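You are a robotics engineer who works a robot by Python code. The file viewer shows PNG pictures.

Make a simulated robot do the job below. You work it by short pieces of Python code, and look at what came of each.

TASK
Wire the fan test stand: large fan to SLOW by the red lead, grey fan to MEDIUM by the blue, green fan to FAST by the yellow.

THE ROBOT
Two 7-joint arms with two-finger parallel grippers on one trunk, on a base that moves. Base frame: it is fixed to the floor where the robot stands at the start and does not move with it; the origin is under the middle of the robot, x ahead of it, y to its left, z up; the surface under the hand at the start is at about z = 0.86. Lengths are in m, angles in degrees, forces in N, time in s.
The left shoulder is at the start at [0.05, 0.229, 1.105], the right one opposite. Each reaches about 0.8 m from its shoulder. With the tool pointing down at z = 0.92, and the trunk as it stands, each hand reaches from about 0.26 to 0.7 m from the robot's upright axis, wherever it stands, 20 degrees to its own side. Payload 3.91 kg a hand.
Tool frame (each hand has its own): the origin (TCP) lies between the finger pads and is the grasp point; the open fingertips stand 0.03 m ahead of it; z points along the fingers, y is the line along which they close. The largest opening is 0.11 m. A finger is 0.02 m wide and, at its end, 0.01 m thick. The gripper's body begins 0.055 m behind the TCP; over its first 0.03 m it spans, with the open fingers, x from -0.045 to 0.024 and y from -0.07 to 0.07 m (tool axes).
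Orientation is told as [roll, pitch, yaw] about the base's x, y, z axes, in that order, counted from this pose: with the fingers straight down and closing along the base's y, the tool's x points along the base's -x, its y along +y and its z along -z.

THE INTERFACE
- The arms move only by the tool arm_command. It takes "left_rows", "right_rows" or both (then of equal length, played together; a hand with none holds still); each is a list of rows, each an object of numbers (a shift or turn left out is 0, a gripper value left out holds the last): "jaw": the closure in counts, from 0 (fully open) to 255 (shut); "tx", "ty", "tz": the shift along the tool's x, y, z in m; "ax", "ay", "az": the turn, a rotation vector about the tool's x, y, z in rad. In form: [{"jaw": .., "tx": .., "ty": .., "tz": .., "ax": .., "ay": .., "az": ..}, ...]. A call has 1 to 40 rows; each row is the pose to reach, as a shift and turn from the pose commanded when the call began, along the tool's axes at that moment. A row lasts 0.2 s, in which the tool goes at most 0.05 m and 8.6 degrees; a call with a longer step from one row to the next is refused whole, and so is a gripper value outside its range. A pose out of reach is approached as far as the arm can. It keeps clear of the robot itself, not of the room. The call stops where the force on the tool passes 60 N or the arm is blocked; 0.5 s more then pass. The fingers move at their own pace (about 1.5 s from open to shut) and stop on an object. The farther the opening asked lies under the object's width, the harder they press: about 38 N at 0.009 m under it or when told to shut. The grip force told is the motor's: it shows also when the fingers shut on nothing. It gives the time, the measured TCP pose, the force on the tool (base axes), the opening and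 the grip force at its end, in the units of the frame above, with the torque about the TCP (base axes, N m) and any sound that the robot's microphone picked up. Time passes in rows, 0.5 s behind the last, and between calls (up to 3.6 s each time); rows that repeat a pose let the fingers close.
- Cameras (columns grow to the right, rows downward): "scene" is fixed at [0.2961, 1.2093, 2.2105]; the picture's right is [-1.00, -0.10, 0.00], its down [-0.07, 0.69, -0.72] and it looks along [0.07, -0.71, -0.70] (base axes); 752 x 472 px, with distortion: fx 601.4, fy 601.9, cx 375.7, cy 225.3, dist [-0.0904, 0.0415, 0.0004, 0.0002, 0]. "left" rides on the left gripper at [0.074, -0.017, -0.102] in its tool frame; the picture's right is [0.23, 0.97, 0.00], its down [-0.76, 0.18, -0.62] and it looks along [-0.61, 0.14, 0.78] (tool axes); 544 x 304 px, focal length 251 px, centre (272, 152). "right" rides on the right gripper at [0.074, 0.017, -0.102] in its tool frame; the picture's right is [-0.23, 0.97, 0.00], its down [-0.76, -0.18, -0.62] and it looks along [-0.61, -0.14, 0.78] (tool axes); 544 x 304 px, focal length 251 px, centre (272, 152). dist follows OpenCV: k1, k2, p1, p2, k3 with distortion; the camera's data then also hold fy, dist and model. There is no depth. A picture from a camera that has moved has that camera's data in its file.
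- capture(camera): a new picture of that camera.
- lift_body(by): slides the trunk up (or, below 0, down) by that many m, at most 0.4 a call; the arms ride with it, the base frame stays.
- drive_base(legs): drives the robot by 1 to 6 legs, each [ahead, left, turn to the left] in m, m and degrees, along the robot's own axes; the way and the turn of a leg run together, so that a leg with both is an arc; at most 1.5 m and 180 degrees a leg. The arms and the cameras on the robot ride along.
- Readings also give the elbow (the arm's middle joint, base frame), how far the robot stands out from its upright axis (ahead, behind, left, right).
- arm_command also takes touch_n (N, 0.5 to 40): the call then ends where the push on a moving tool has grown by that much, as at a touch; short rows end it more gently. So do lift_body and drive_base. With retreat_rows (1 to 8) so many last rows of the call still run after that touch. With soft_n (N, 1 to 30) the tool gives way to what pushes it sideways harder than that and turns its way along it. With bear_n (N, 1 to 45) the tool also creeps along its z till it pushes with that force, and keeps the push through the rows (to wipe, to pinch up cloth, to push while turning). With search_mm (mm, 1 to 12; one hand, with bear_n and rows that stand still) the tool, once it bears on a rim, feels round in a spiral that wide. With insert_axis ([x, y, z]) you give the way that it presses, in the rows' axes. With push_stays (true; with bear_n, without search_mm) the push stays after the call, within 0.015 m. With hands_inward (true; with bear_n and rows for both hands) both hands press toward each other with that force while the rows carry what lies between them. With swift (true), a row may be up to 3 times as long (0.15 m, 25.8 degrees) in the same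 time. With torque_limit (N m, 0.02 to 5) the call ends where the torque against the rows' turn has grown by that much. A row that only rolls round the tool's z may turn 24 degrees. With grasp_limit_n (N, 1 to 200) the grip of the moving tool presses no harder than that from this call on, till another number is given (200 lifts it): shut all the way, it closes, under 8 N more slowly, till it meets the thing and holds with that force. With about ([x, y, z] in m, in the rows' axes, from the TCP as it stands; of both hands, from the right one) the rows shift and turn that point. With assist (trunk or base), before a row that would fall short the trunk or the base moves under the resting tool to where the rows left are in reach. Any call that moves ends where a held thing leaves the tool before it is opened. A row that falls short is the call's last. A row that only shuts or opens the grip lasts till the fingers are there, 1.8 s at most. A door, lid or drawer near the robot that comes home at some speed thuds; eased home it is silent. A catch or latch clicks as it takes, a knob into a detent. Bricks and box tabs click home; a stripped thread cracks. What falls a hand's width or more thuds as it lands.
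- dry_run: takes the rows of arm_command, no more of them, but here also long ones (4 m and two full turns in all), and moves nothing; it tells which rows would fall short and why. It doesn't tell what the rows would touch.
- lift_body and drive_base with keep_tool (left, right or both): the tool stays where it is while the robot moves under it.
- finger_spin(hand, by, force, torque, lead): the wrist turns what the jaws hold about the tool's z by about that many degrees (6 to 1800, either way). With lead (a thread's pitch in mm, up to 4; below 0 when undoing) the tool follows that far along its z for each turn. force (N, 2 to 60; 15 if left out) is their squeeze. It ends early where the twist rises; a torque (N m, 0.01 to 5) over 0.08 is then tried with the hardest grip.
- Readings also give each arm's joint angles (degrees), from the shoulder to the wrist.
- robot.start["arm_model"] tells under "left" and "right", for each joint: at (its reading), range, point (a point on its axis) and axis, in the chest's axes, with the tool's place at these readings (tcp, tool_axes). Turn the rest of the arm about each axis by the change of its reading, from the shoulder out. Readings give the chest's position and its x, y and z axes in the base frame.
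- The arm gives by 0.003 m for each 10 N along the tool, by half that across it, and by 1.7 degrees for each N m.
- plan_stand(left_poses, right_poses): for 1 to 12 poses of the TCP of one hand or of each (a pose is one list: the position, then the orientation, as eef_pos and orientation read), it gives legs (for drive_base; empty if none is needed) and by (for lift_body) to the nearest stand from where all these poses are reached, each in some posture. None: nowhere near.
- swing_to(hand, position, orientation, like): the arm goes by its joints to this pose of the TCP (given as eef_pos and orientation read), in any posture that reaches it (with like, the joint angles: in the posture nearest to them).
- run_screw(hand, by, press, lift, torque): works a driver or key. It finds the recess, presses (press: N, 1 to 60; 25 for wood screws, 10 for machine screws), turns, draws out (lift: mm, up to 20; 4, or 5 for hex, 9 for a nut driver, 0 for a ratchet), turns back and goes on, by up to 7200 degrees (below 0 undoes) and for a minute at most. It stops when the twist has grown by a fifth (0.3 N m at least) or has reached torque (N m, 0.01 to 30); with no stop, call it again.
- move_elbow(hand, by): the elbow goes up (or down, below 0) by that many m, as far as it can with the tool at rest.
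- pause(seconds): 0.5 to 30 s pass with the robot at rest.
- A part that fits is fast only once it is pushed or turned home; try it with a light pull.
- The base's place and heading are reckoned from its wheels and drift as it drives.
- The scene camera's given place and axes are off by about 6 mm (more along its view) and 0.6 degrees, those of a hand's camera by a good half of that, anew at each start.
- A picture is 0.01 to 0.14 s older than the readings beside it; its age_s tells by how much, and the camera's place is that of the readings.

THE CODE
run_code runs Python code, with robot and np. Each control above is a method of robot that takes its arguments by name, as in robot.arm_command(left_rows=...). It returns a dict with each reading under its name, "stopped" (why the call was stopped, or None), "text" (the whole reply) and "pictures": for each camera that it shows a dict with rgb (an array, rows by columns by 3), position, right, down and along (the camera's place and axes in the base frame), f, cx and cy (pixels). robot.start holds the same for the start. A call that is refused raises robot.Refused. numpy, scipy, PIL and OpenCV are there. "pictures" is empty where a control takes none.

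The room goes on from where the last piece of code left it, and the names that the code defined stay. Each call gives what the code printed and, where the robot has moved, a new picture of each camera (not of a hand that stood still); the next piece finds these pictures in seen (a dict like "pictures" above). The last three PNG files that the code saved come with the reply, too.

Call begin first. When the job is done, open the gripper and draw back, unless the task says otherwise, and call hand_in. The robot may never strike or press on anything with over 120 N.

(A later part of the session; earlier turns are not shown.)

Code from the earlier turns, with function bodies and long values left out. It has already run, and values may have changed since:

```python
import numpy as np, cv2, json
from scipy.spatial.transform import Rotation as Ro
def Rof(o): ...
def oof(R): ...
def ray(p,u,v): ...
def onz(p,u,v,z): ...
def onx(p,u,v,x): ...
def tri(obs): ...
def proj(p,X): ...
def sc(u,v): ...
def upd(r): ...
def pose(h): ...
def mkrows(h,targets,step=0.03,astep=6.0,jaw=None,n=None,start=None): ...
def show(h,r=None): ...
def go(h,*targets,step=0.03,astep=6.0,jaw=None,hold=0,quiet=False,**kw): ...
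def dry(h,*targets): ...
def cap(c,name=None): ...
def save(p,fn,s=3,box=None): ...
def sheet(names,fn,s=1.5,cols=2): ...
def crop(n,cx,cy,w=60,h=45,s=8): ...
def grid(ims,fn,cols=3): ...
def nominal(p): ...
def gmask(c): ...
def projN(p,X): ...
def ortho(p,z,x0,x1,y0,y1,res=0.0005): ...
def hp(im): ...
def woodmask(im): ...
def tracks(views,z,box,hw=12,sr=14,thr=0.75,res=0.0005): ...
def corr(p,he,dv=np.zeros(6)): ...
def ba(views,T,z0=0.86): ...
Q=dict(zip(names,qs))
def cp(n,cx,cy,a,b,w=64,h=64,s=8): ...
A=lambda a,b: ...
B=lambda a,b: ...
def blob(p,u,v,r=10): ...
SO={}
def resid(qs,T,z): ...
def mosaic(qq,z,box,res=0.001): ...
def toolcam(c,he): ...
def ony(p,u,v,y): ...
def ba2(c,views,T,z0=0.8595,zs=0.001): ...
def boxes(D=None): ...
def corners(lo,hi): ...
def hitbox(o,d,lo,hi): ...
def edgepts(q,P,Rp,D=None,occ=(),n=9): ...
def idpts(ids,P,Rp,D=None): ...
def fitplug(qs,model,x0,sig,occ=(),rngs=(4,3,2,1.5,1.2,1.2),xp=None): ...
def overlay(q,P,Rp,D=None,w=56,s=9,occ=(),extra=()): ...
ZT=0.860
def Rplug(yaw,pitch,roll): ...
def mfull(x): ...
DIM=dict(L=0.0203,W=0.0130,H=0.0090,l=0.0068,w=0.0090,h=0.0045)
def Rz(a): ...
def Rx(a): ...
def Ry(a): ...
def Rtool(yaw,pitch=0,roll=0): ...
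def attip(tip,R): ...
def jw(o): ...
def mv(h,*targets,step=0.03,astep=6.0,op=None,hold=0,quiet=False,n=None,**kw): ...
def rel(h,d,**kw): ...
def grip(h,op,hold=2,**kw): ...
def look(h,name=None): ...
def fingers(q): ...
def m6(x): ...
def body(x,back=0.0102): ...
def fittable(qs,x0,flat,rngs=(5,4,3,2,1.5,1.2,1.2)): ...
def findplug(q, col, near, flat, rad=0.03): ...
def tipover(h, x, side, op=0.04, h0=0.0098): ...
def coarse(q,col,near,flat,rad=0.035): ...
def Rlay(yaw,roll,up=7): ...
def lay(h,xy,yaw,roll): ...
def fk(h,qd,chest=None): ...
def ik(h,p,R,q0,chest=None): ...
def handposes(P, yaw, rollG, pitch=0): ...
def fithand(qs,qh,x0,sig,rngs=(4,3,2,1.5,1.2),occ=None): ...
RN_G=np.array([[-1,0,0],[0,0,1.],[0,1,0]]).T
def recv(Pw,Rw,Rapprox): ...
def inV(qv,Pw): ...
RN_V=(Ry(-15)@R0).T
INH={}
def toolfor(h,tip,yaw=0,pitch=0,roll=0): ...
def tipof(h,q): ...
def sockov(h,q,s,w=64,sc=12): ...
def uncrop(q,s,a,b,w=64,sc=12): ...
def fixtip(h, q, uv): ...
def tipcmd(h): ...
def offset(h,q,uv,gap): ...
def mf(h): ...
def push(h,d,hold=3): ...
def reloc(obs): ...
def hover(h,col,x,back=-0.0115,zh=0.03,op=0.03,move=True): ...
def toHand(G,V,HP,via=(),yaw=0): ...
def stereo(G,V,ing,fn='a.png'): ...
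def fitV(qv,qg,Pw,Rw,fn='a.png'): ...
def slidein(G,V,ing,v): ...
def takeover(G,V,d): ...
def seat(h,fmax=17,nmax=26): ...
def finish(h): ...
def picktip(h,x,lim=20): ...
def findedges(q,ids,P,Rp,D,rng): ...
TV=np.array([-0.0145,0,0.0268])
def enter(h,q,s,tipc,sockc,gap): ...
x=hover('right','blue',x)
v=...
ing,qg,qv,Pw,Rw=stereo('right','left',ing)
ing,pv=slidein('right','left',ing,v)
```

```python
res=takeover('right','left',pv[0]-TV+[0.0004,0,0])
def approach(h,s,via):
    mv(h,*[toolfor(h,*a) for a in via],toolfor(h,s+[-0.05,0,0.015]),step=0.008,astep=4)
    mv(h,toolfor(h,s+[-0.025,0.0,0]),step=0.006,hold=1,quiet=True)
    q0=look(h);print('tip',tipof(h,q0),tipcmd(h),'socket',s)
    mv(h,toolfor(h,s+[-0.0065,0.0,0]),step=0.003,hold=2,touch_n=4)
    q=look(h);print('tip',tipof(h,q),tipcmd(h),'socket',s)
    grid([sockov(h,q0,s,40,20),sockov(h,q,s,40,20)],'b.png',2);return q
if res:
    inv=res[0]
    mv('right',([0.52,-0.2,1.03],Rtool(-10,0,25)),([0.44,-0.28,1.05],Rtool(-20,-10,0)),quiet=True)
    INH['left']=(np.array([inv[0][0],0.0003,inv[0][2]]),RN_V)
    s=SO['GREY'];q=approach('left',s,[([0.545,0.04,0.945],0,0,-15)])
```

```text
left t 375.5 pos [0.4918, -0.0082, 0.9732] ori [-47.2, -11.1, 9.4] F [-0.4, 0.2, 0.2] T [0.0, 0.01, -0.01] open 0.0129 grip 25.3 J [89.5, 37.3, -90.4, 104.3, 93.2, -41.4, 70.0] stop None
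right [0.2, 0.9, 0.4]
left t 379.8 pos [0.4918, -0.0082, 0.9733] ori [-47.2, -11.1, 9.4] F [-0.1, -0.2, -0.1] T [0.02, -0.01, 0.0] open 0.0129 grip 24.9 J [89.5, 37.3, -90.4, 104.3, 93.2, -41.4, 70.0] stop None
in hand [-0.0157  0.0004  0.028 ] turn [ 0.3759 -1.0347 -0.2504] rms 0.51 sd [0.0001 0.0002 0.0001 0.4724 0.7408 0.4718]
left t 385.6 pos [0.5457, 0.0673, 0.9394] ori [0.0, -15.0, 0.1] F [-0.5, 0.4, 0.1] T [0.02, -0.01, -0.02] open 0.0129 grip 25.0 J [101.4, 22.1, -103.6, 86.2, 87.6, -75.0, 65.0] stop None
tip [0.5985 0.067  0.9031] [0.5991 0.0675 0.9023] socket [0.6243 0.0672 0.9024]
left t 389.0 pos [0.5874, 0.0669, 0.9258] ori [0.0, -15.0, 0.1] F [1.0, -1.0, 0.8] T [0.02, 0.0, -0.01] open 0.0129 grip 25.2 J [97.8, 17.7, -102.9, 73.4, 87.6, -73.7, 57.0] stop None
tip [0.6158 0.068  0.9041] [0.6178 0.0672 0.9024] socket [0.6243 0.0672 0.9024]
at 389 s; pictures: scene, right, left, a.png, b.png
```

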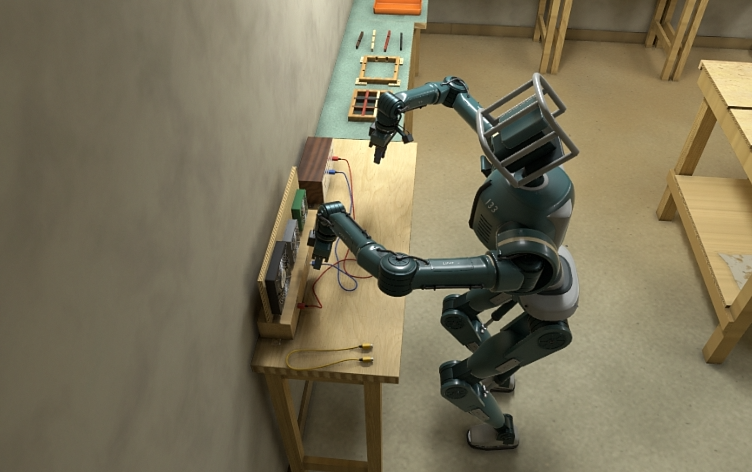

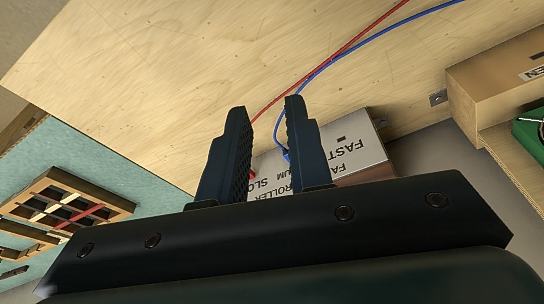

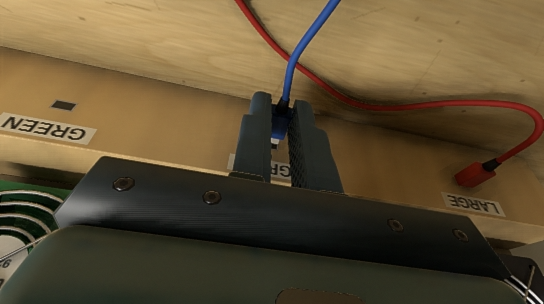

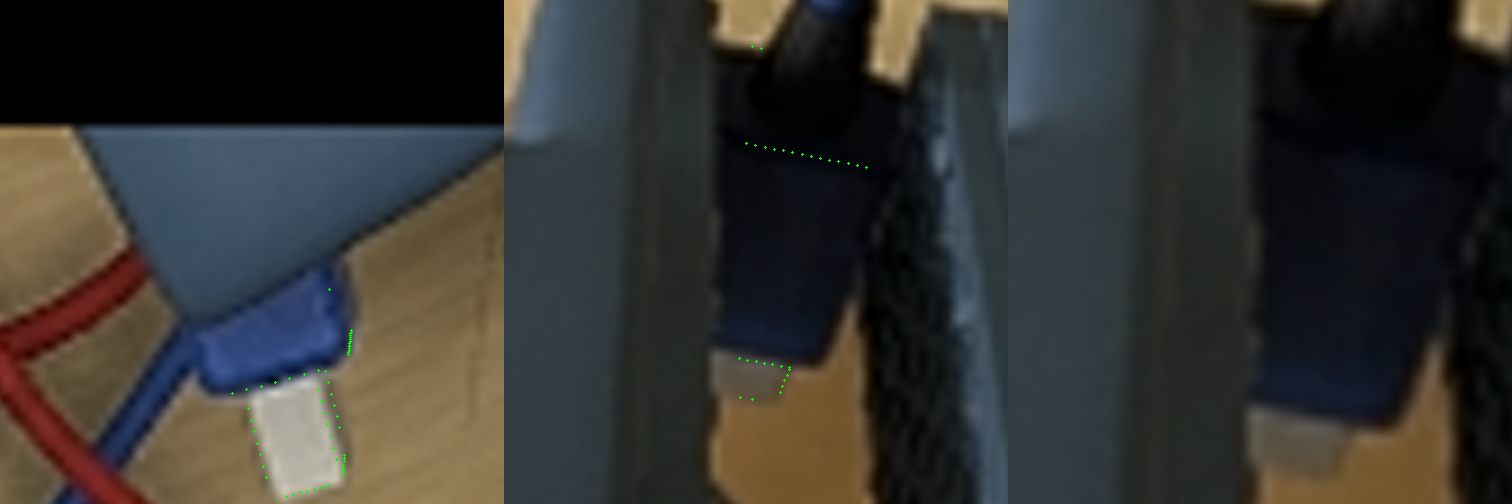

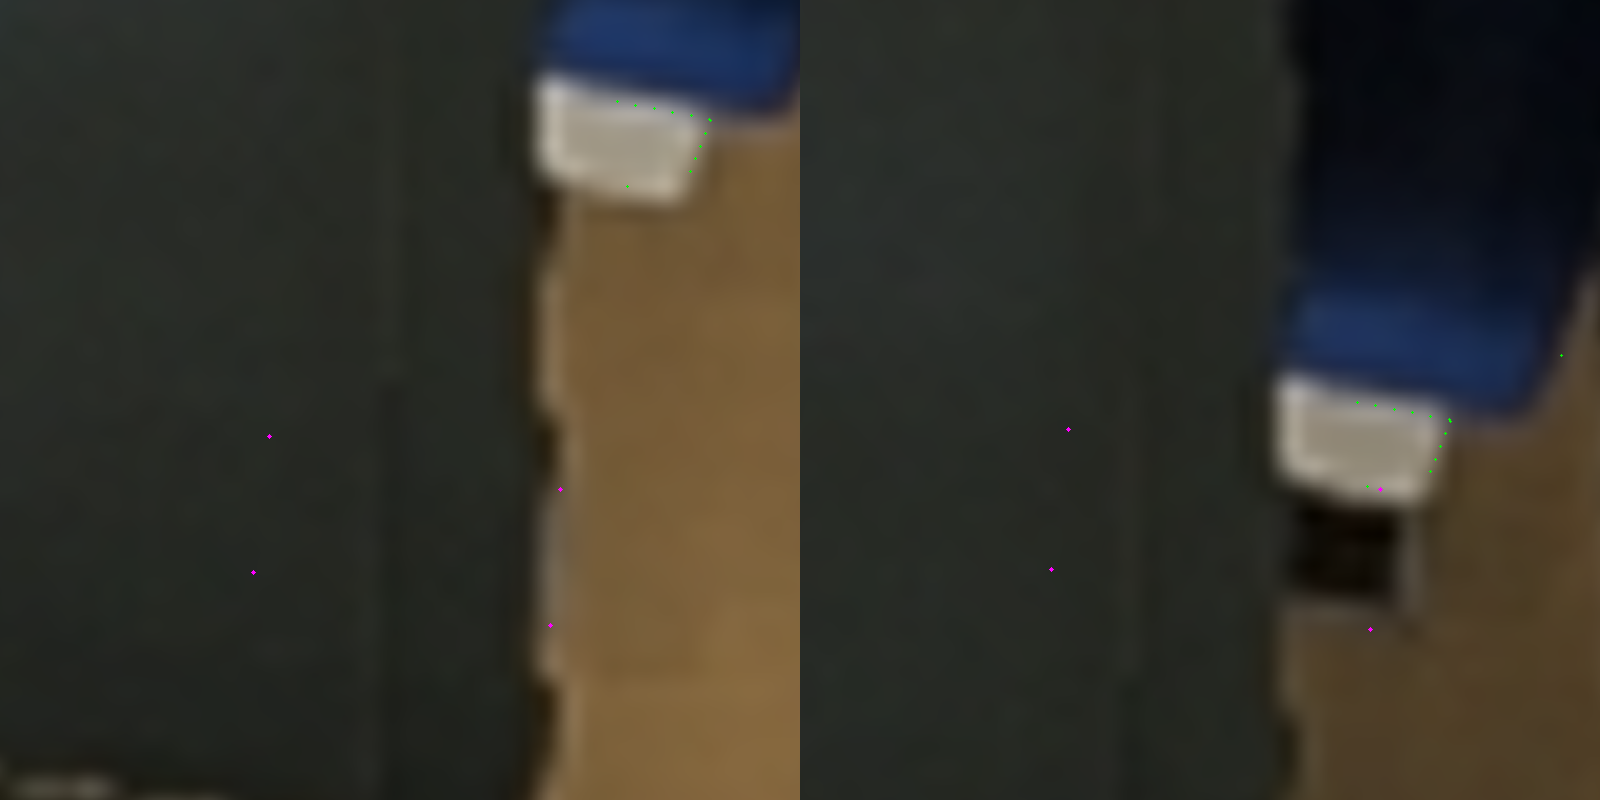

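```python
enter('left',q,s,(625,508),(598,608),0.0058)
```

```text
tip shift [-0.2909  0.2336 -0.2389] [-0.016   0.0005  0.0277]
socket - tip (mm) [ 5.8    -0.6232 -1.0559]
cmd [621.6  66.9 901.7] meas [0.5925, 0.0666, 0.9249] F [0.25 0.13 0.18]  
cmd [622.4  66.9 901.7] meas [0.5928, 0.0665, 0.9251] F [-0.11 -0.21  0.52]  
cmd [623.2  66.9 901.7] meas [0.5928, 0.0664, 0.9251] F [ 0.09  0.16 -0.15]  
cmd [624.   66.9 901.7] meas [0.5936, 0.0672, 0.9237] F [-0.2   0.43 -0.02]  
cmd [624.8  66.9 901.7] meas [0.5968, 0.0653, 0.926] F [-1.22  0.71  0.04]  
cmd [625.6  66.9 901.7] meas [0.5949, 0.0642, 0.924] F [-0.16 -0.1   0.16]  
cmd [626.4  66.9 901.7] meas [0.595, 0.0642, 0.924] F [-2.47  0.13  0.3 ]  
cmd [627.2  66.9 901.7] meas [0.5952, 0.0645, 0.924] F [-4.07 -0.66  0.03]  
cmd [628.   66.9 901.7] meas [0.5953, 0.0644, 0.9239] F [-7.19  0.25  0.11]
at 400 s; pictures: scene, left, a.png
```

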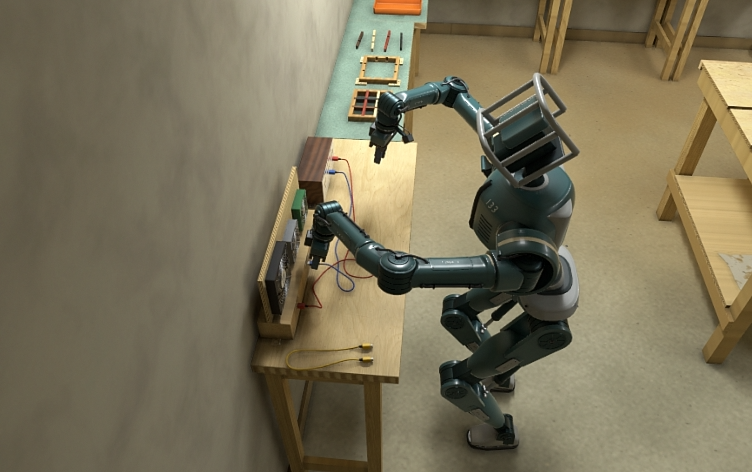

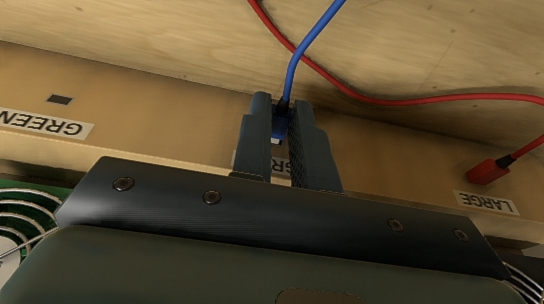

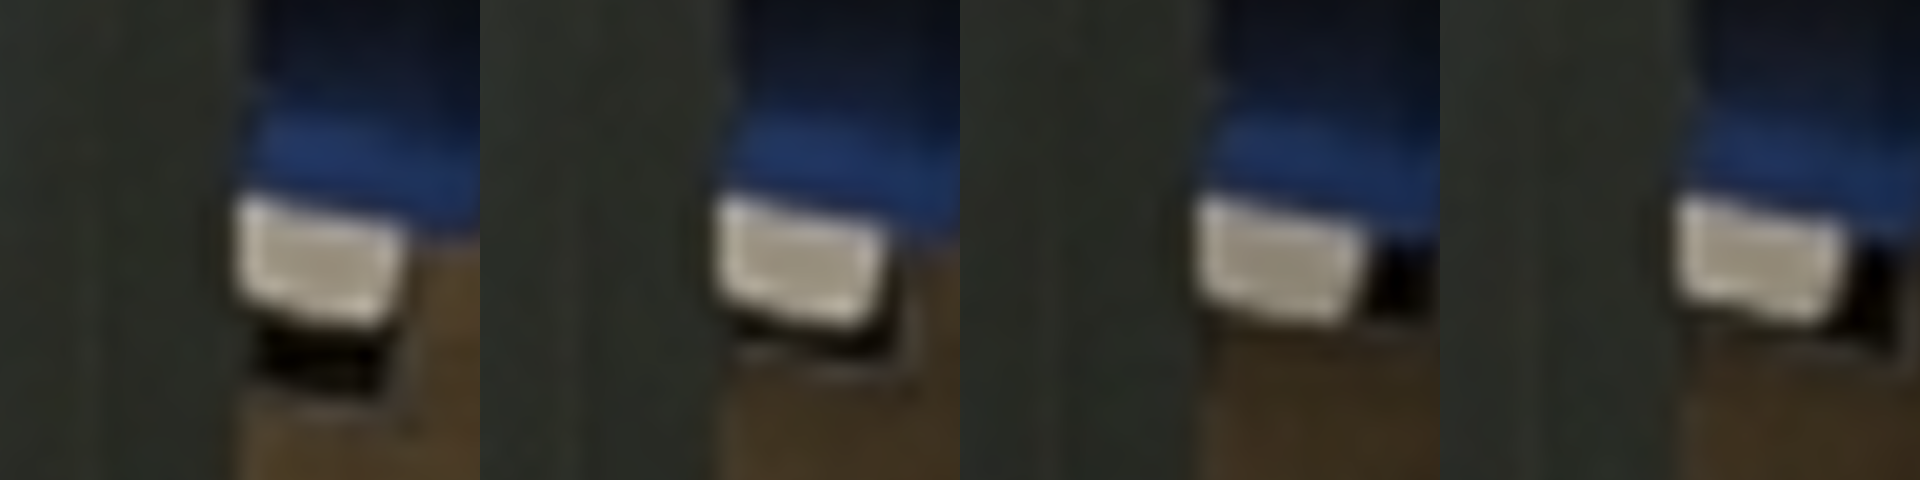

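```python
c=projN(q,tipof('left',q))[0].round()+[2,0]
F=push('left',[-0.0035,0,0]);ims=[crop(look('left'),*c,24,24,20)]
F=push('left',[0,0.0011,0]);ims.append(crop(look('left'),*c,24,24,20))
grid(ims,'a.png',2)
```

```text
cmd [624.5  66.9 901.7] meas [0.5949, 0.0644, 0.9245] F [-0.75  0.17 -0.06]  
cmd [624.5  68.  901.7] meas [0.5942, 0.0658, 0.9241] F [ 0.29 -0.09 -0.42]
at 402 s; pictures: scene, a.png
```

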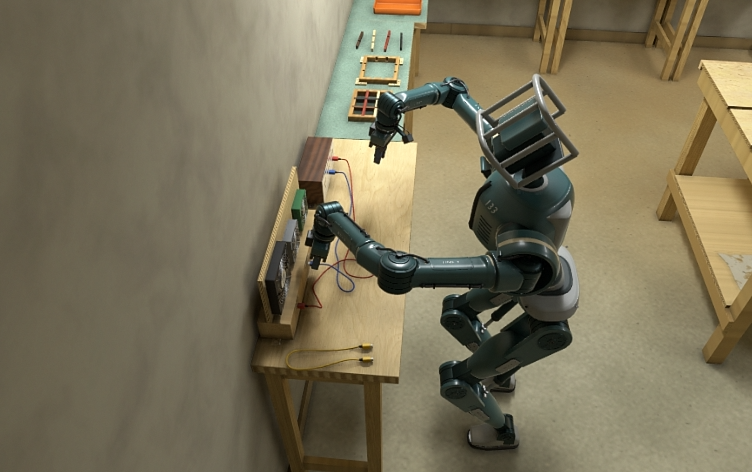

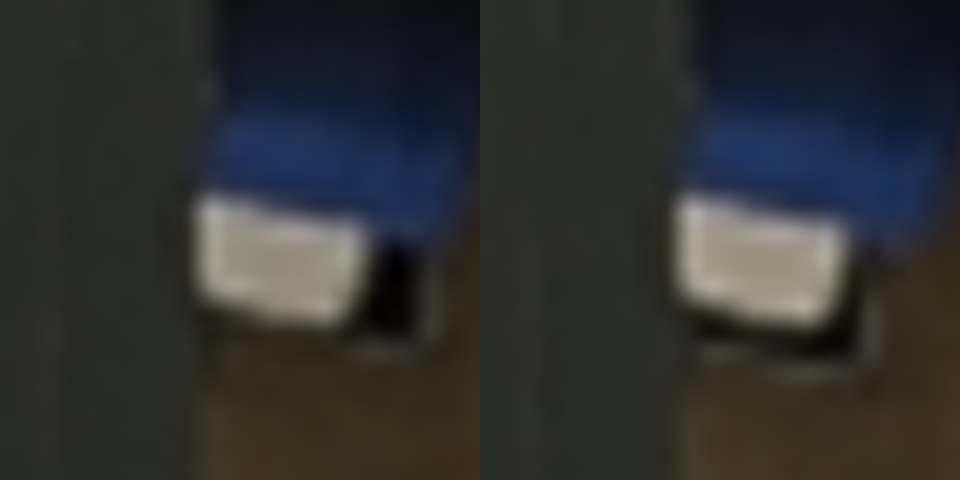

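```python
ims=[]
for i in range(7):
    F=push('left',[0.0008,0,0]);ims.append(crop(look('left'),*c,24,24,20))
    if np.linalg.norm(F)>5: break
grid(ims,'a.png',4)
```

```text
cmd [625.3  68.  901.7] meas [0.595, 0.0662, 0.924] F [-1.05  0.47 -0.11]  
cmd [626.1  68.  901.7] meas [0.5958, 0.0662, 0.9237] F [-1.45 -0.15  0.14]  
cmd [626.9  68.  901.7] meas [0.5965, 0.0669, 0.9246] F [-2.57 -0.24  0.15]  
cmd [627.7  68.  901.7] meas [0.5969, 0.0669, 0.9247] F [-4.26  0.7   0.16]  
cmd [628.5  68.  901.7] meas [0.597, 0.0669, 0.9247] F [-5.09  0.59 -0.18]
at 407 s; pictures: scene, a.png
```

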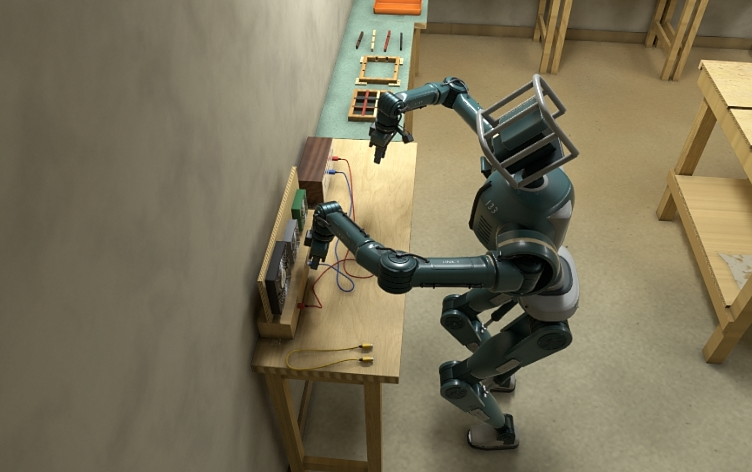

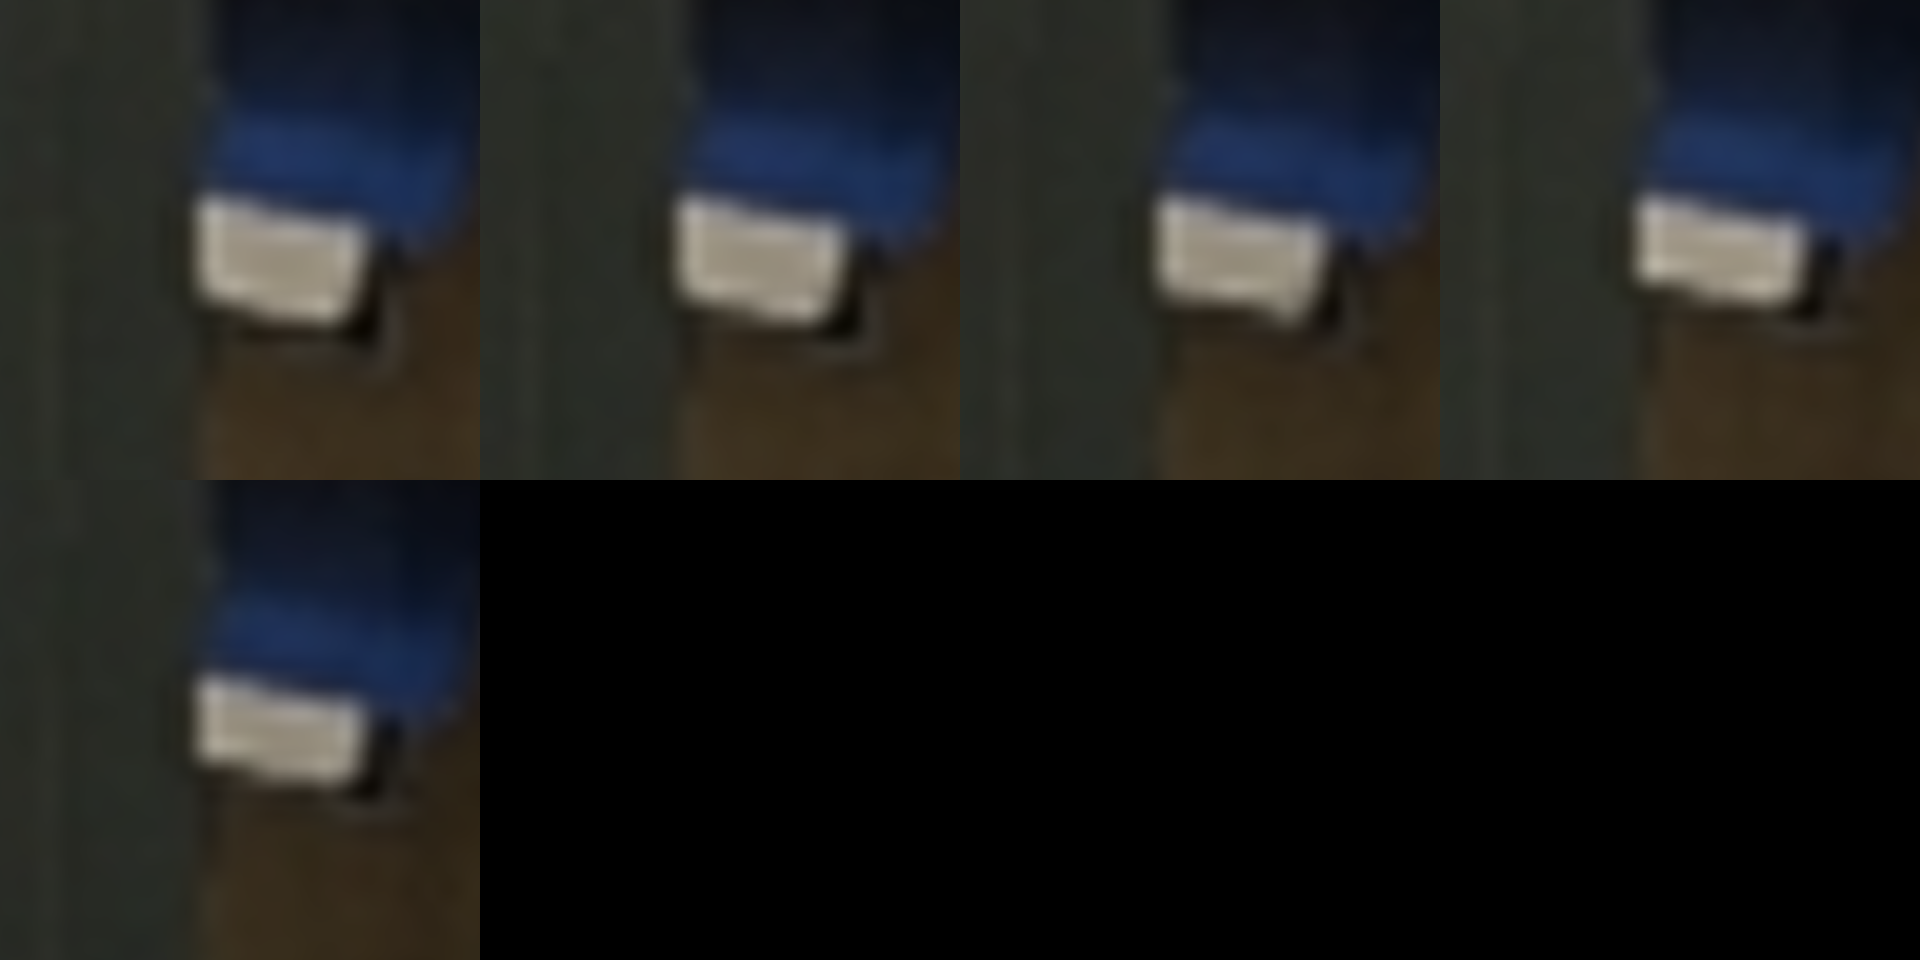

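```python
snap=seat('left');print(snap)
if snap:
    finish('left')
    mv('left',([0.53,0.07,1.0],Rtool(20,-5)),op=0.11,hold=1)
q=look('left');c=projN(q,SO['GREY']-[0.01,0.0,0])[0];grid([crop(q,c[0],c[1],100,70,8)],'a.png',1)
```

```text
cmd [629.3  68.  901.7] meas [0.5968, 0.0668, 0.924] F [-7.28  0.73  0.05]  
cmd [630.1  68.  901.7] meas [0.5971, 0.0669, 0.924] F [-9.15  0.76  0.49]  
cmd [630.9  68.  901.7] meas [0.5985, 0.0671, 0.9239] F [-8.08  2.04  0.53]  
cmd [631.7  68.3 901.7] meas [0.5989, 0.0673, 0.9239] F [-9.36  1.12  0.25]  
cmd [632.5  68.5 901.7] meas [0.5997, 0.0676, 0.925] F [-10.77   0.76   0.58]  
cmd [633.3  68.5 901.7] meas [0.6007, 0.0669, 0.9244] F [-8.42  0.66 -0.2 ]  
cmd [634.1  68.5 901.7] meas [0.6028, 0.0673, 0.9252] F [-8.28  0.59  0.05]  ['heard: snap']
cmd [634.9  68.5 901.7] meas [0.6028, 0.0684, 0.9243] F [-7.99  0.69 -0.21]  
cmd [635.7  68.5 901.7] meas [0.6029, 0.0684, 0.9243] F [-9.39  0.97  0.1 ]  
cmd [636.5  68.5 901.7] meas [0.6029, 0.0684, 0.9243] F [-9.83  0.75 -0.07]  
cmd [637.3  68.5 901.7] meas [0.6031, 0.0684, 0.9244] F [-11.88   0.82   0.34]  
cmd [638.1  68.5 901.7] meas [0.6032, 0.0684, 0.9245] F [-14.33   1.14   0.61]  
cmd [638.9  68.7 901.7] meas [0.6032, 0.0684, 0.9245] F [-16.93   1.13   0.49]  
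cmd [639.7  68.9 901.7] meas [0.6033, 0.0684, 0.9246] F [-18.84   1.26   0.77]  
True
cmd [634.7  68.9 901.7] meas [0.603, 0.0684, 0.9243] F [-7.35  0.94 -0.1 ]  
cmd [634.   68.9 901.7] meas [0.603, 0.0684, 0.9243] F [-7.38  0.72 -0.16]  
cmd [633.3  68.9 901.7] meas [0.603, 0.0684, 0.9242] F [-4.91  0.76 -0.11]  
cmd [632.6  68.9 901.7] meas [0.6029, 0.0684, 0.9242] F [-2.86  0.41 -0.07]  
cmd [631.9  68.9 901.7] meas [0.6028, 0.0685, 0.9241] F [-0.45 -0.08 -0.12]  
cmd [631.2  68.9 901.7] meas [0.6028, 0.0686, 0.9241] F [ 0.22 -1.84  0.09]  
cmd [630.5  68.9 901.7] meas [0.6027, 0.0686, 0.924] F [ 2.46 -3.32 -0.47]  
cmd [634.5  68.9 901.7] meas [0.6029, 0.0685, 0.9243] F [-7.04 -0.62  0.27]  
cmd [632.   68.9 901.7] meas [0.6027, 0.0687, 0.9241] F [ 0.24 -3.22  0.  ]  
left t 430.7 pos [0.6022, 0.0687, 0.9235] ori [-0.3, -15.0, -0.1] F [-1.0, -0.2, -0.3] T [0.04, -0.01, -0.02] open 0.0297 grip 0.0 J [97.8, 16.1, -103.3, 68.8, 89.1, -73.2, 53.7] stop None
left t 433.8 pos [0.5294, 0.0691, 1.0021] ori [0.1, -4.9, 20.2] F [-0.2, 0.3, 0.3] T [0.0, 0.02, 0.0] open 0.11 grip 0.1 J [106.8, 19.4, -100.1, 78.7, 101.4, -88.1, 78.3] stop None
at 434 s; pictures: scene, left, a.png
```

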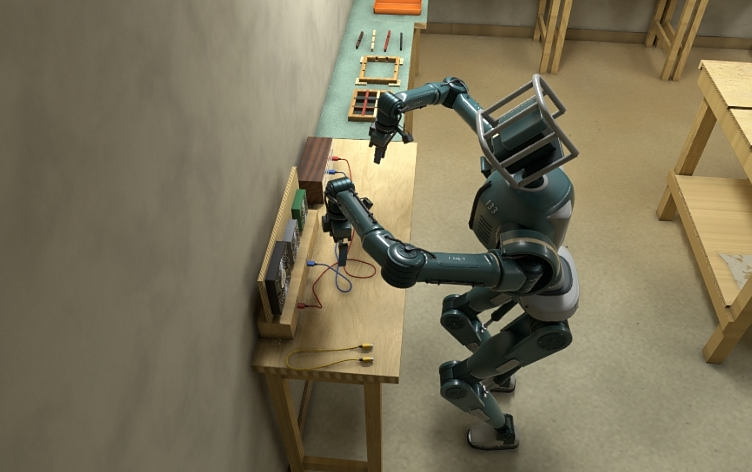

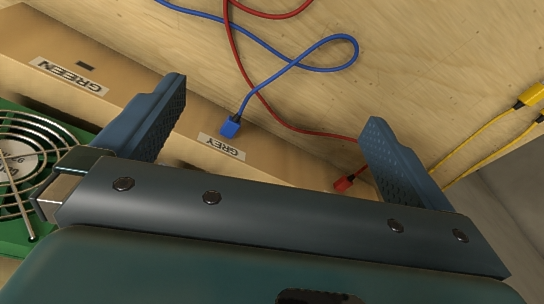

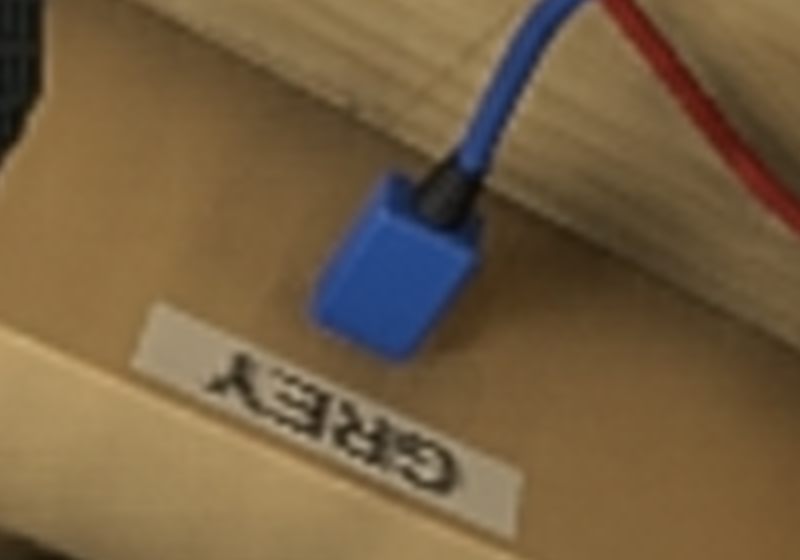

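```python
mv('left',([0.46,0.25,1.04],Rtool(-50)),op=0.06,quiet=True)
mv('left',([0.43,0.31,1.02],Rtool(-115)),([0.41,0.318,0.98],Rtool(-175)),hold=1)
q=look('left');x=coarse(q,'yellow',[0.412,0.318],False,rad=0.015);x[3]=(x[3]%360)-360
x,ov=fittable([q],x,False,rngs=(3,2,1.5,1.2));grid(ov,'a.png',1)
```

```text
left t 441.5 pos [0.4117, 0.317, 0.9795] ori [0.1, 0.1, -175.0] F [0.0, -0.2, -0.5] T [0.0, 0.01, -0.03] open 0.0604 grip 0.1 J [101.2, 69.1, -91.8, 111.3, 96.9, -96.4, -132.1] stop None
coarse [   1.2649    0.414     0.3125 -168.    ]
plug [   0.4146    0.3121    0.8666 -171.2785   -0.1543   89.9964] rms 0.58
at 441 s; pictures: scene, left, a.png
```

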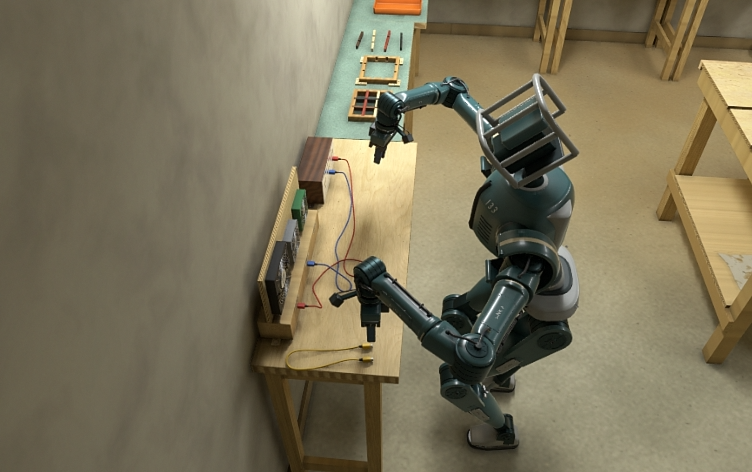

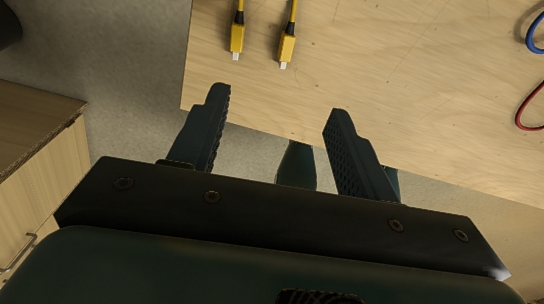

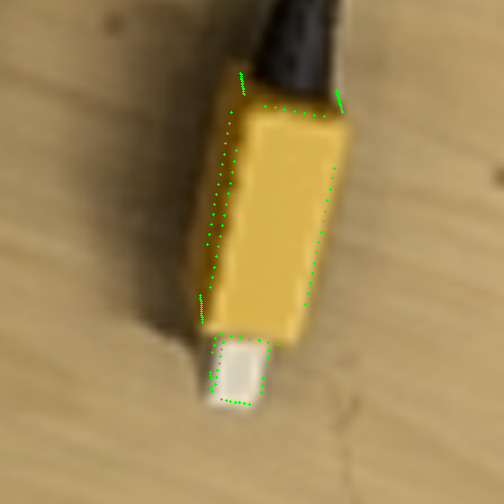

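```python
def hover2(h,x,zh=0.03):
    c=body(x,-0.0115)
    mv(h,attip([c[0],c[1],ZT+zh],Rtool(x[3])),step=0.015,op=0.03,hold=1)
    q=look(h);x,ov=fittable([q],x,False,rngs=(5,4,3,2,1.5,1.2));grid(ov,'c.png',1);return x
x=hover2('left',x)
ing=picktip('left',x)
```

```text
left t 442.9 pos [0.4037, 0.3089, 0.9193] ori [-0.2, 0.0, -171.4] F [-0.1, -0.3, 0.2] T [0.0, 0.02, -0.01] open 0.0302 grip 0.1 J [94.1, 70.0, -94.6, 114.7, 91.0, -88.8, -126.4] stop None
plug [   0.4146    0.3117    0.8666 -174.9667   -0.3987   90.1145] rms 0.63
left t 445.2 pos [0.401, 0.3114, 0.892] ori [0.0, 0.1, -174.9] F [-0.3, -0.5, 0.8] T [0.01, 0.02, 0.01] open 0.0163 grip 0.1 J [90.9, 70.1, -95.9, 114.8, 88.1, -85.3, -130.0] stop None
in hand [ 0.0153 -0.0001  0.0259] turn [-0.1194 -0.1221 -1.3243] rms 0.59 sd [0.0002 0.0001 0.0004 0.2834 0.2934 0.3473]
left t 448.1 pos [0.4038, 0.3107, 0.8924] ori [0.0, 0.0, -174.9] F [0.2, -0.3, -0.2] T [0.02, 0.0, -0.01] open 0.0038 grip 19.1 J [90.5, 69.6, -96.4, 114.0, 87.7, -84.6, -130.1] stop None
left t 449.5 pos [0.4047, 0.3108, 0.9276] ori [0.0, 0.0, -174.8] F [-0.6, 0.0, -0.3] T [-0.04, 0.03, -0.01] open 0.0038 grip 19.2 J [93.6, 69.8, -93.4, 114.3, 91.1, -89.6, -130.2] stop None
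in hand [0.0128 0.0004 0.0266] turn [-1.1199 -0.3674 -0.275 ] rms 0.83 sd [0.0003 0.0001 0.0004 0.4333 0.8255 0.3471]
at 450 s; pictures: scene, left, c.png, a.png
```

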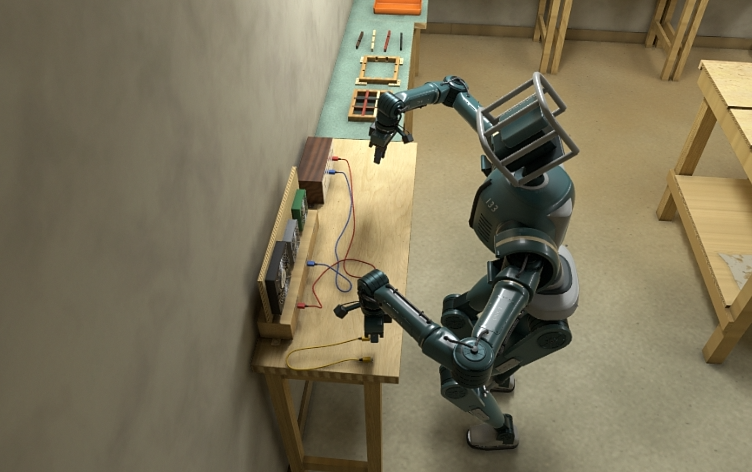

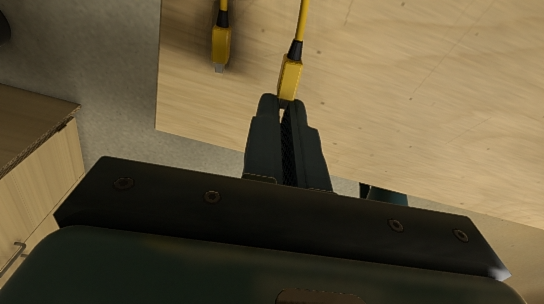

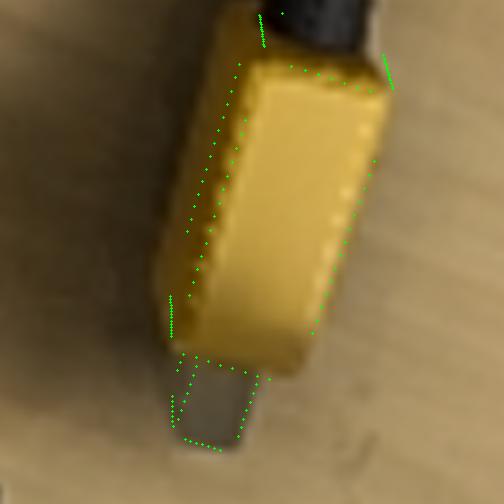

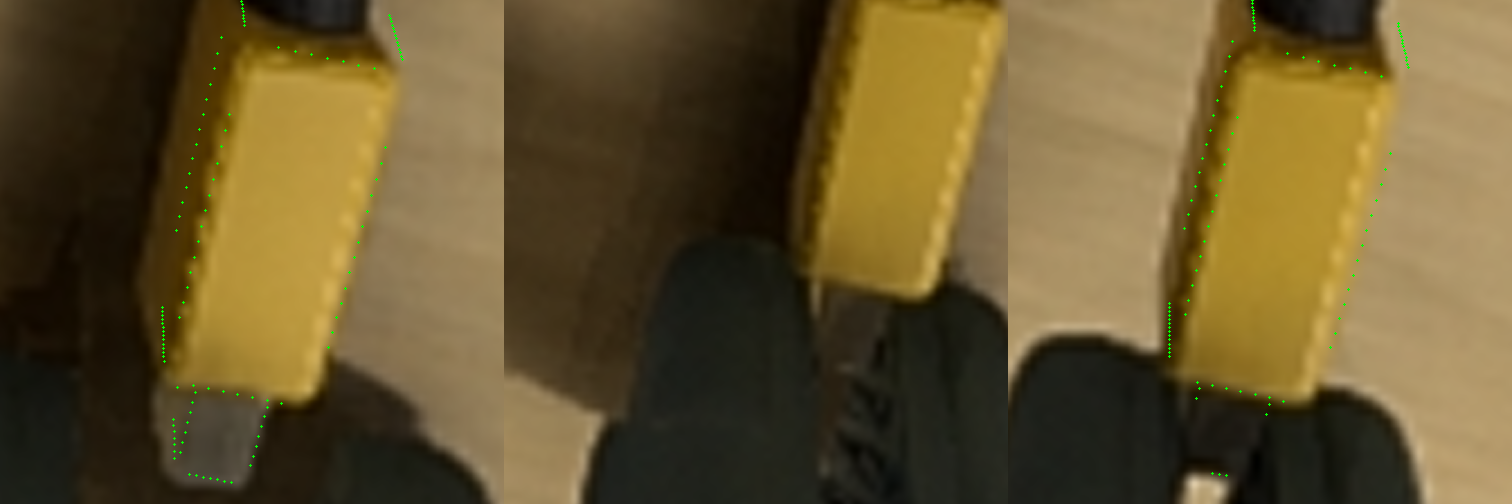

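```python
qq=[Q[n] for n in ('l4','l5','l6')]
xy,e,sd=fitplug(qq,mfull,[0.416,0.3145,0.867,-173,0,90]+list(DIM.values()),[.003]*3+[10]*3+[.001]*6);print(xy,e)
grid([overlay(q,*mfull(xy)) for q in qq],'a.png',3)
mv('left',([0.43,0.27,0.97],Rtool(-140)),([0.46,0.17,0.985],Rtool(-100)),step=0.008,astep=4)
p=cap('scene');save(p,'b.png',5,(240,200,420,400))
```

```text
[   0.4163    0.3159    0.8672 -172.8476    0.4589   83.5631    0.0206
    0.0117    0.0097    0.0071    0.0089    0.005 ] 0.265933274565197
left t 454.5 pos [0.4589, 0.1703, 0.9854] ori [0.2, 0.0, -100.1] F [-0.1, 0.0, 0.6] T [0.0, 0.0, 0.04] open 0.0038 grip 19.1 J [99.6, 42.7, -91.4, 101.6, 97.8, -93.5, -40.8] stop None
at 455 s; pictures: scene, left, a.png, b.png
```

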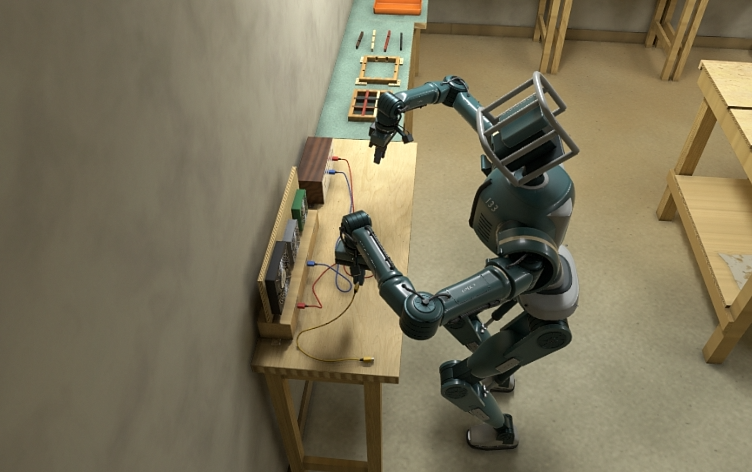

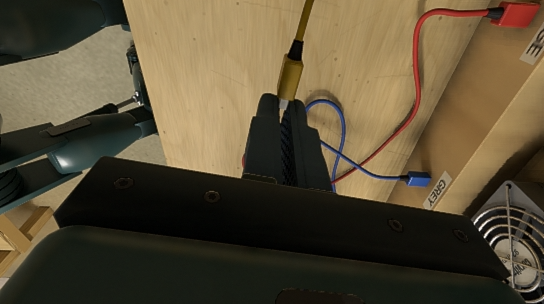

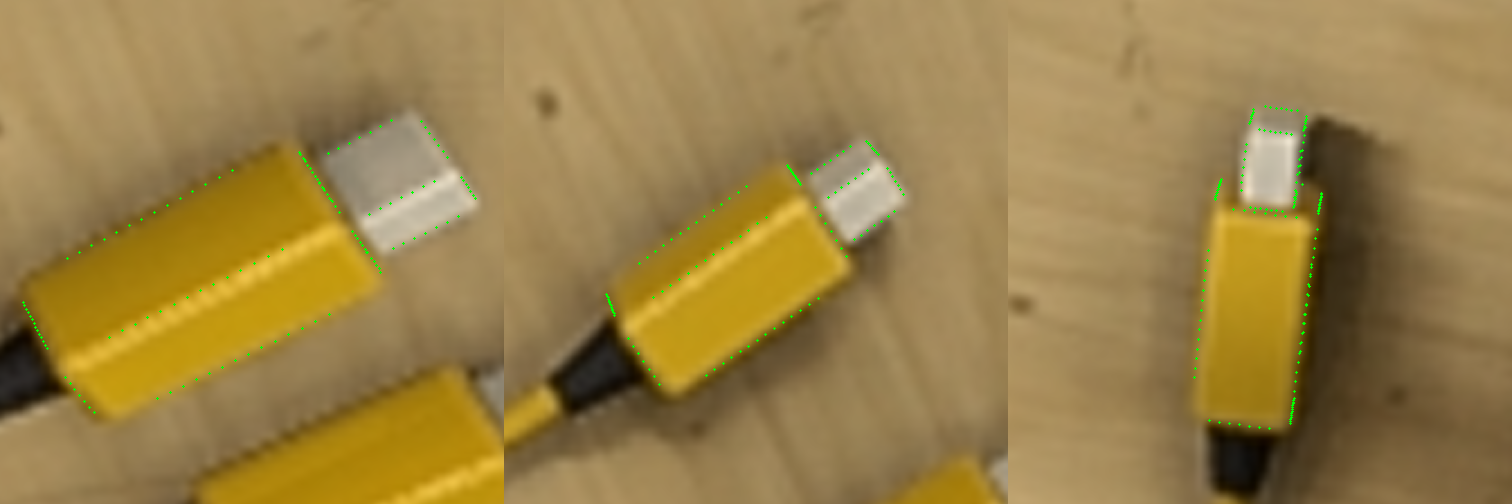

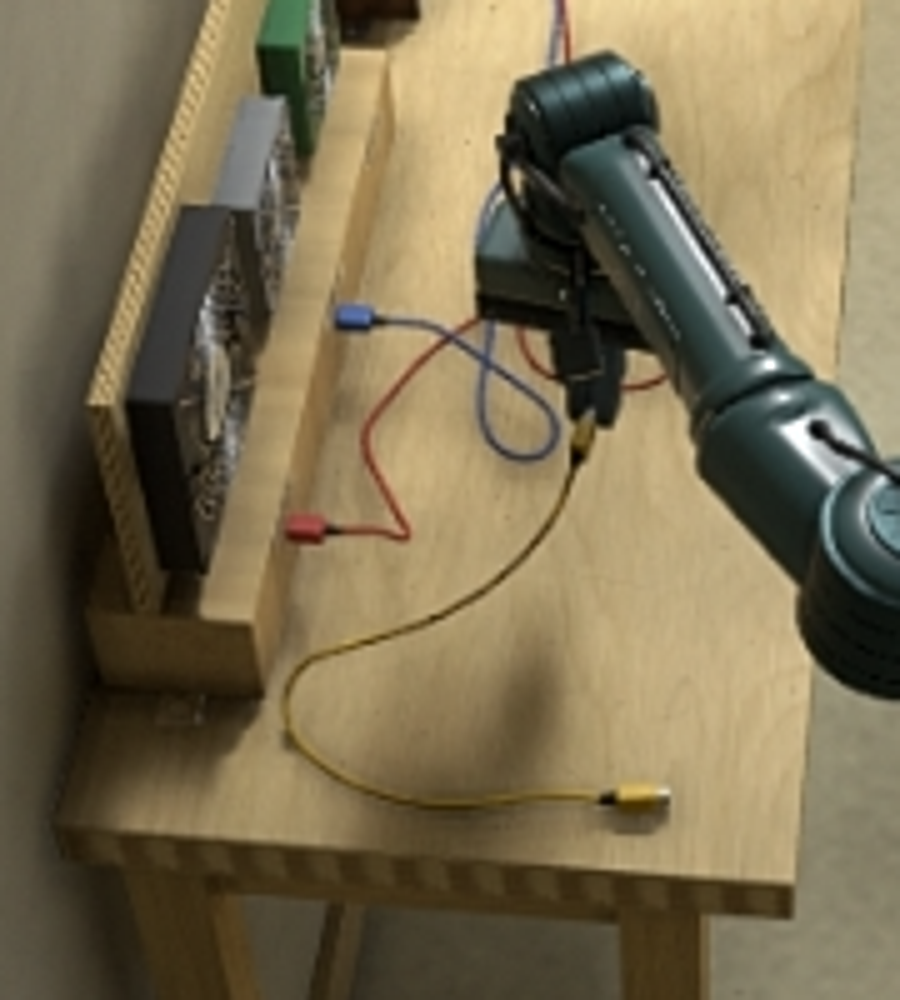

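```python
mv('left',([0.48,0.08,0.985],Rtool(-70)),step=0.007,astep=3)
g,v=toHand('left','right',[0.515,0.0,0.955],via=[([0.50,0.04,0.98],Rtool(-35,0,-20))])
ing,qg,qv,Pw,Rw=stereo('left','right',(ing[0],RN_G));print(Pw,Rw[:,0])
```

```text
left t 457.8 pos [0.4788, 0.0803, 0.9841] ori [-0.2, -0.1, -69.9] F [-0.1, -0.2, -1.4] T [0.01, -0.02, 0.0] open 0.0038 grip 19.1 J [100.5, 26.3, -92.7, 90.6, 99.6, -91.9, -5.6] stop None
left t 462.9 pos [0.5271, 0.0212, 0.9778] ori [-45.0, -0.1, 0.0] F [0.2, -0.4, 0.1] T [0.02, -0.03, -0.03] open 0.0038 grip 19.2 J [84.0, 33.0, -82.0, 83.9, 115.5, -60.4, 43.3] stop None
right t 466.8 pos [0.4804, -0.0466, 1.0003] ori [45.7, -10.6, -10.8] F [0.4, 0.7, -0.2] T [0.01, 0.01, -0.01] open 0.0321 grip 0.1 J [81.8, 43.4, -76.5, 108.7, -88.7, 52.7, -110.6] stop None
in hand [ 0.0146 -0.0006  0.0247] turn [ 1.0694 -0.405   1.4455] rms 0.52 sd [0.0001 0.0001 0.0001 0.5811 0.4782 0.426 ]
[0.5109 0.0016 0.9621] [ 0.9996 -0.014   0.0232]
at 467 s; pictures: scene, right, left, a.png
```

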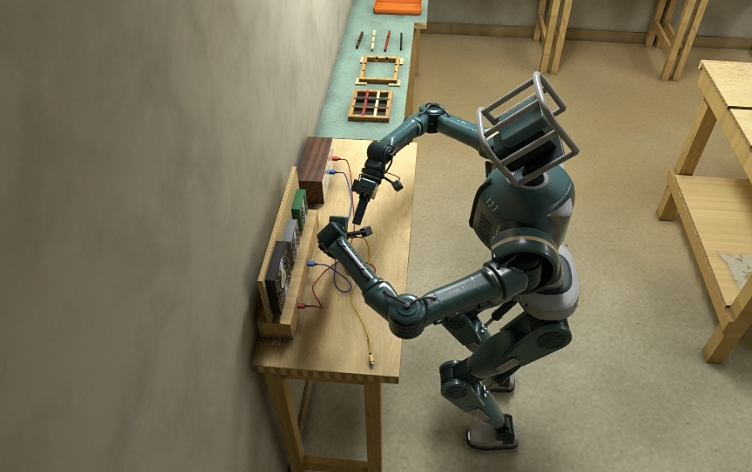

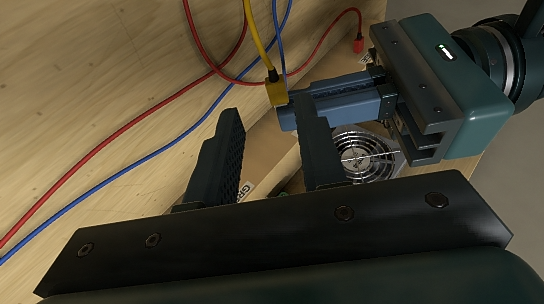

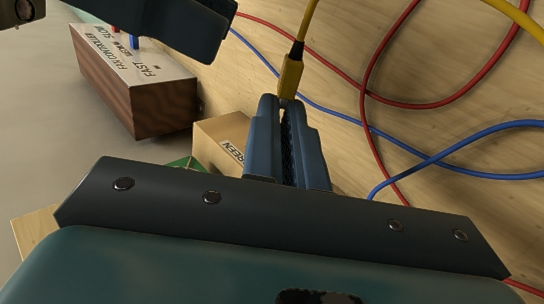

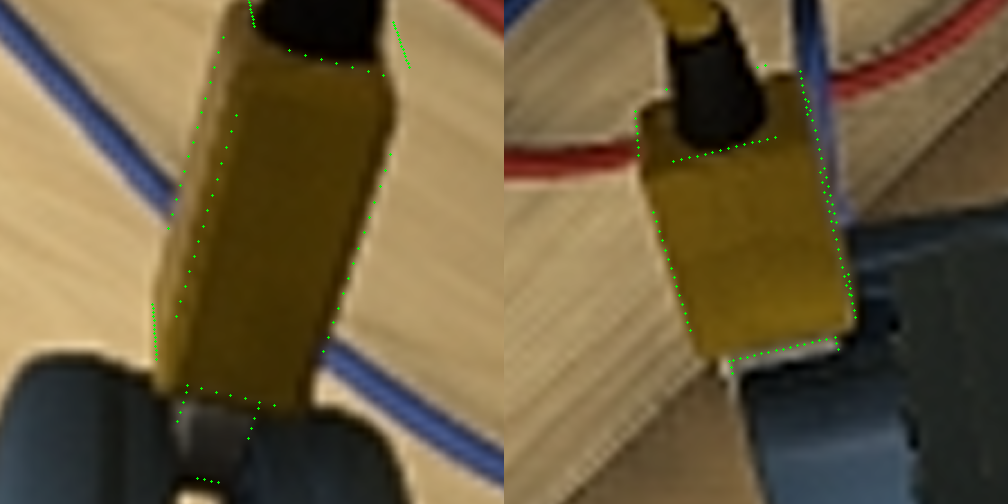

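```python
def mdim(x):
    D=dict(DIM);D.update(L=x[6],W=x[7],H=x[8],w=x[7]-0.004,h=0.004)
    return qg['tcp']+qg['R']@(ing[0]+x[:3]),qg['R']@Ro.from_rotvec(np.radians(x[3:6])).as_matrix()@RN_G,D
occ=fingers(qg)+fingers(qv)
xx,e,sd=fitplug([qg,qv],mdim,[0,0,0,0,0,0,0.0203,0.013,0.008],[.002,.001,.002,1,3,2,.0005,.001,.001],occ,(3,2,1.5,1.2,1.2));print(xx,e)
grid([overlay(k,*mdim(xx),occ=occ,w=64,s=12) for k in (qg,qv)],'a.png',2)
p=cap('scene');save(p,'b.png',6,(300,290,410,400))
```

```text
[-0.0003 -0.0001  0.0001  1.8118 -0.3972  1.7515  0.0204  0.0134  0.0083] 0.5176164172200131
at 467 s; pictures: a.png, b.png
```

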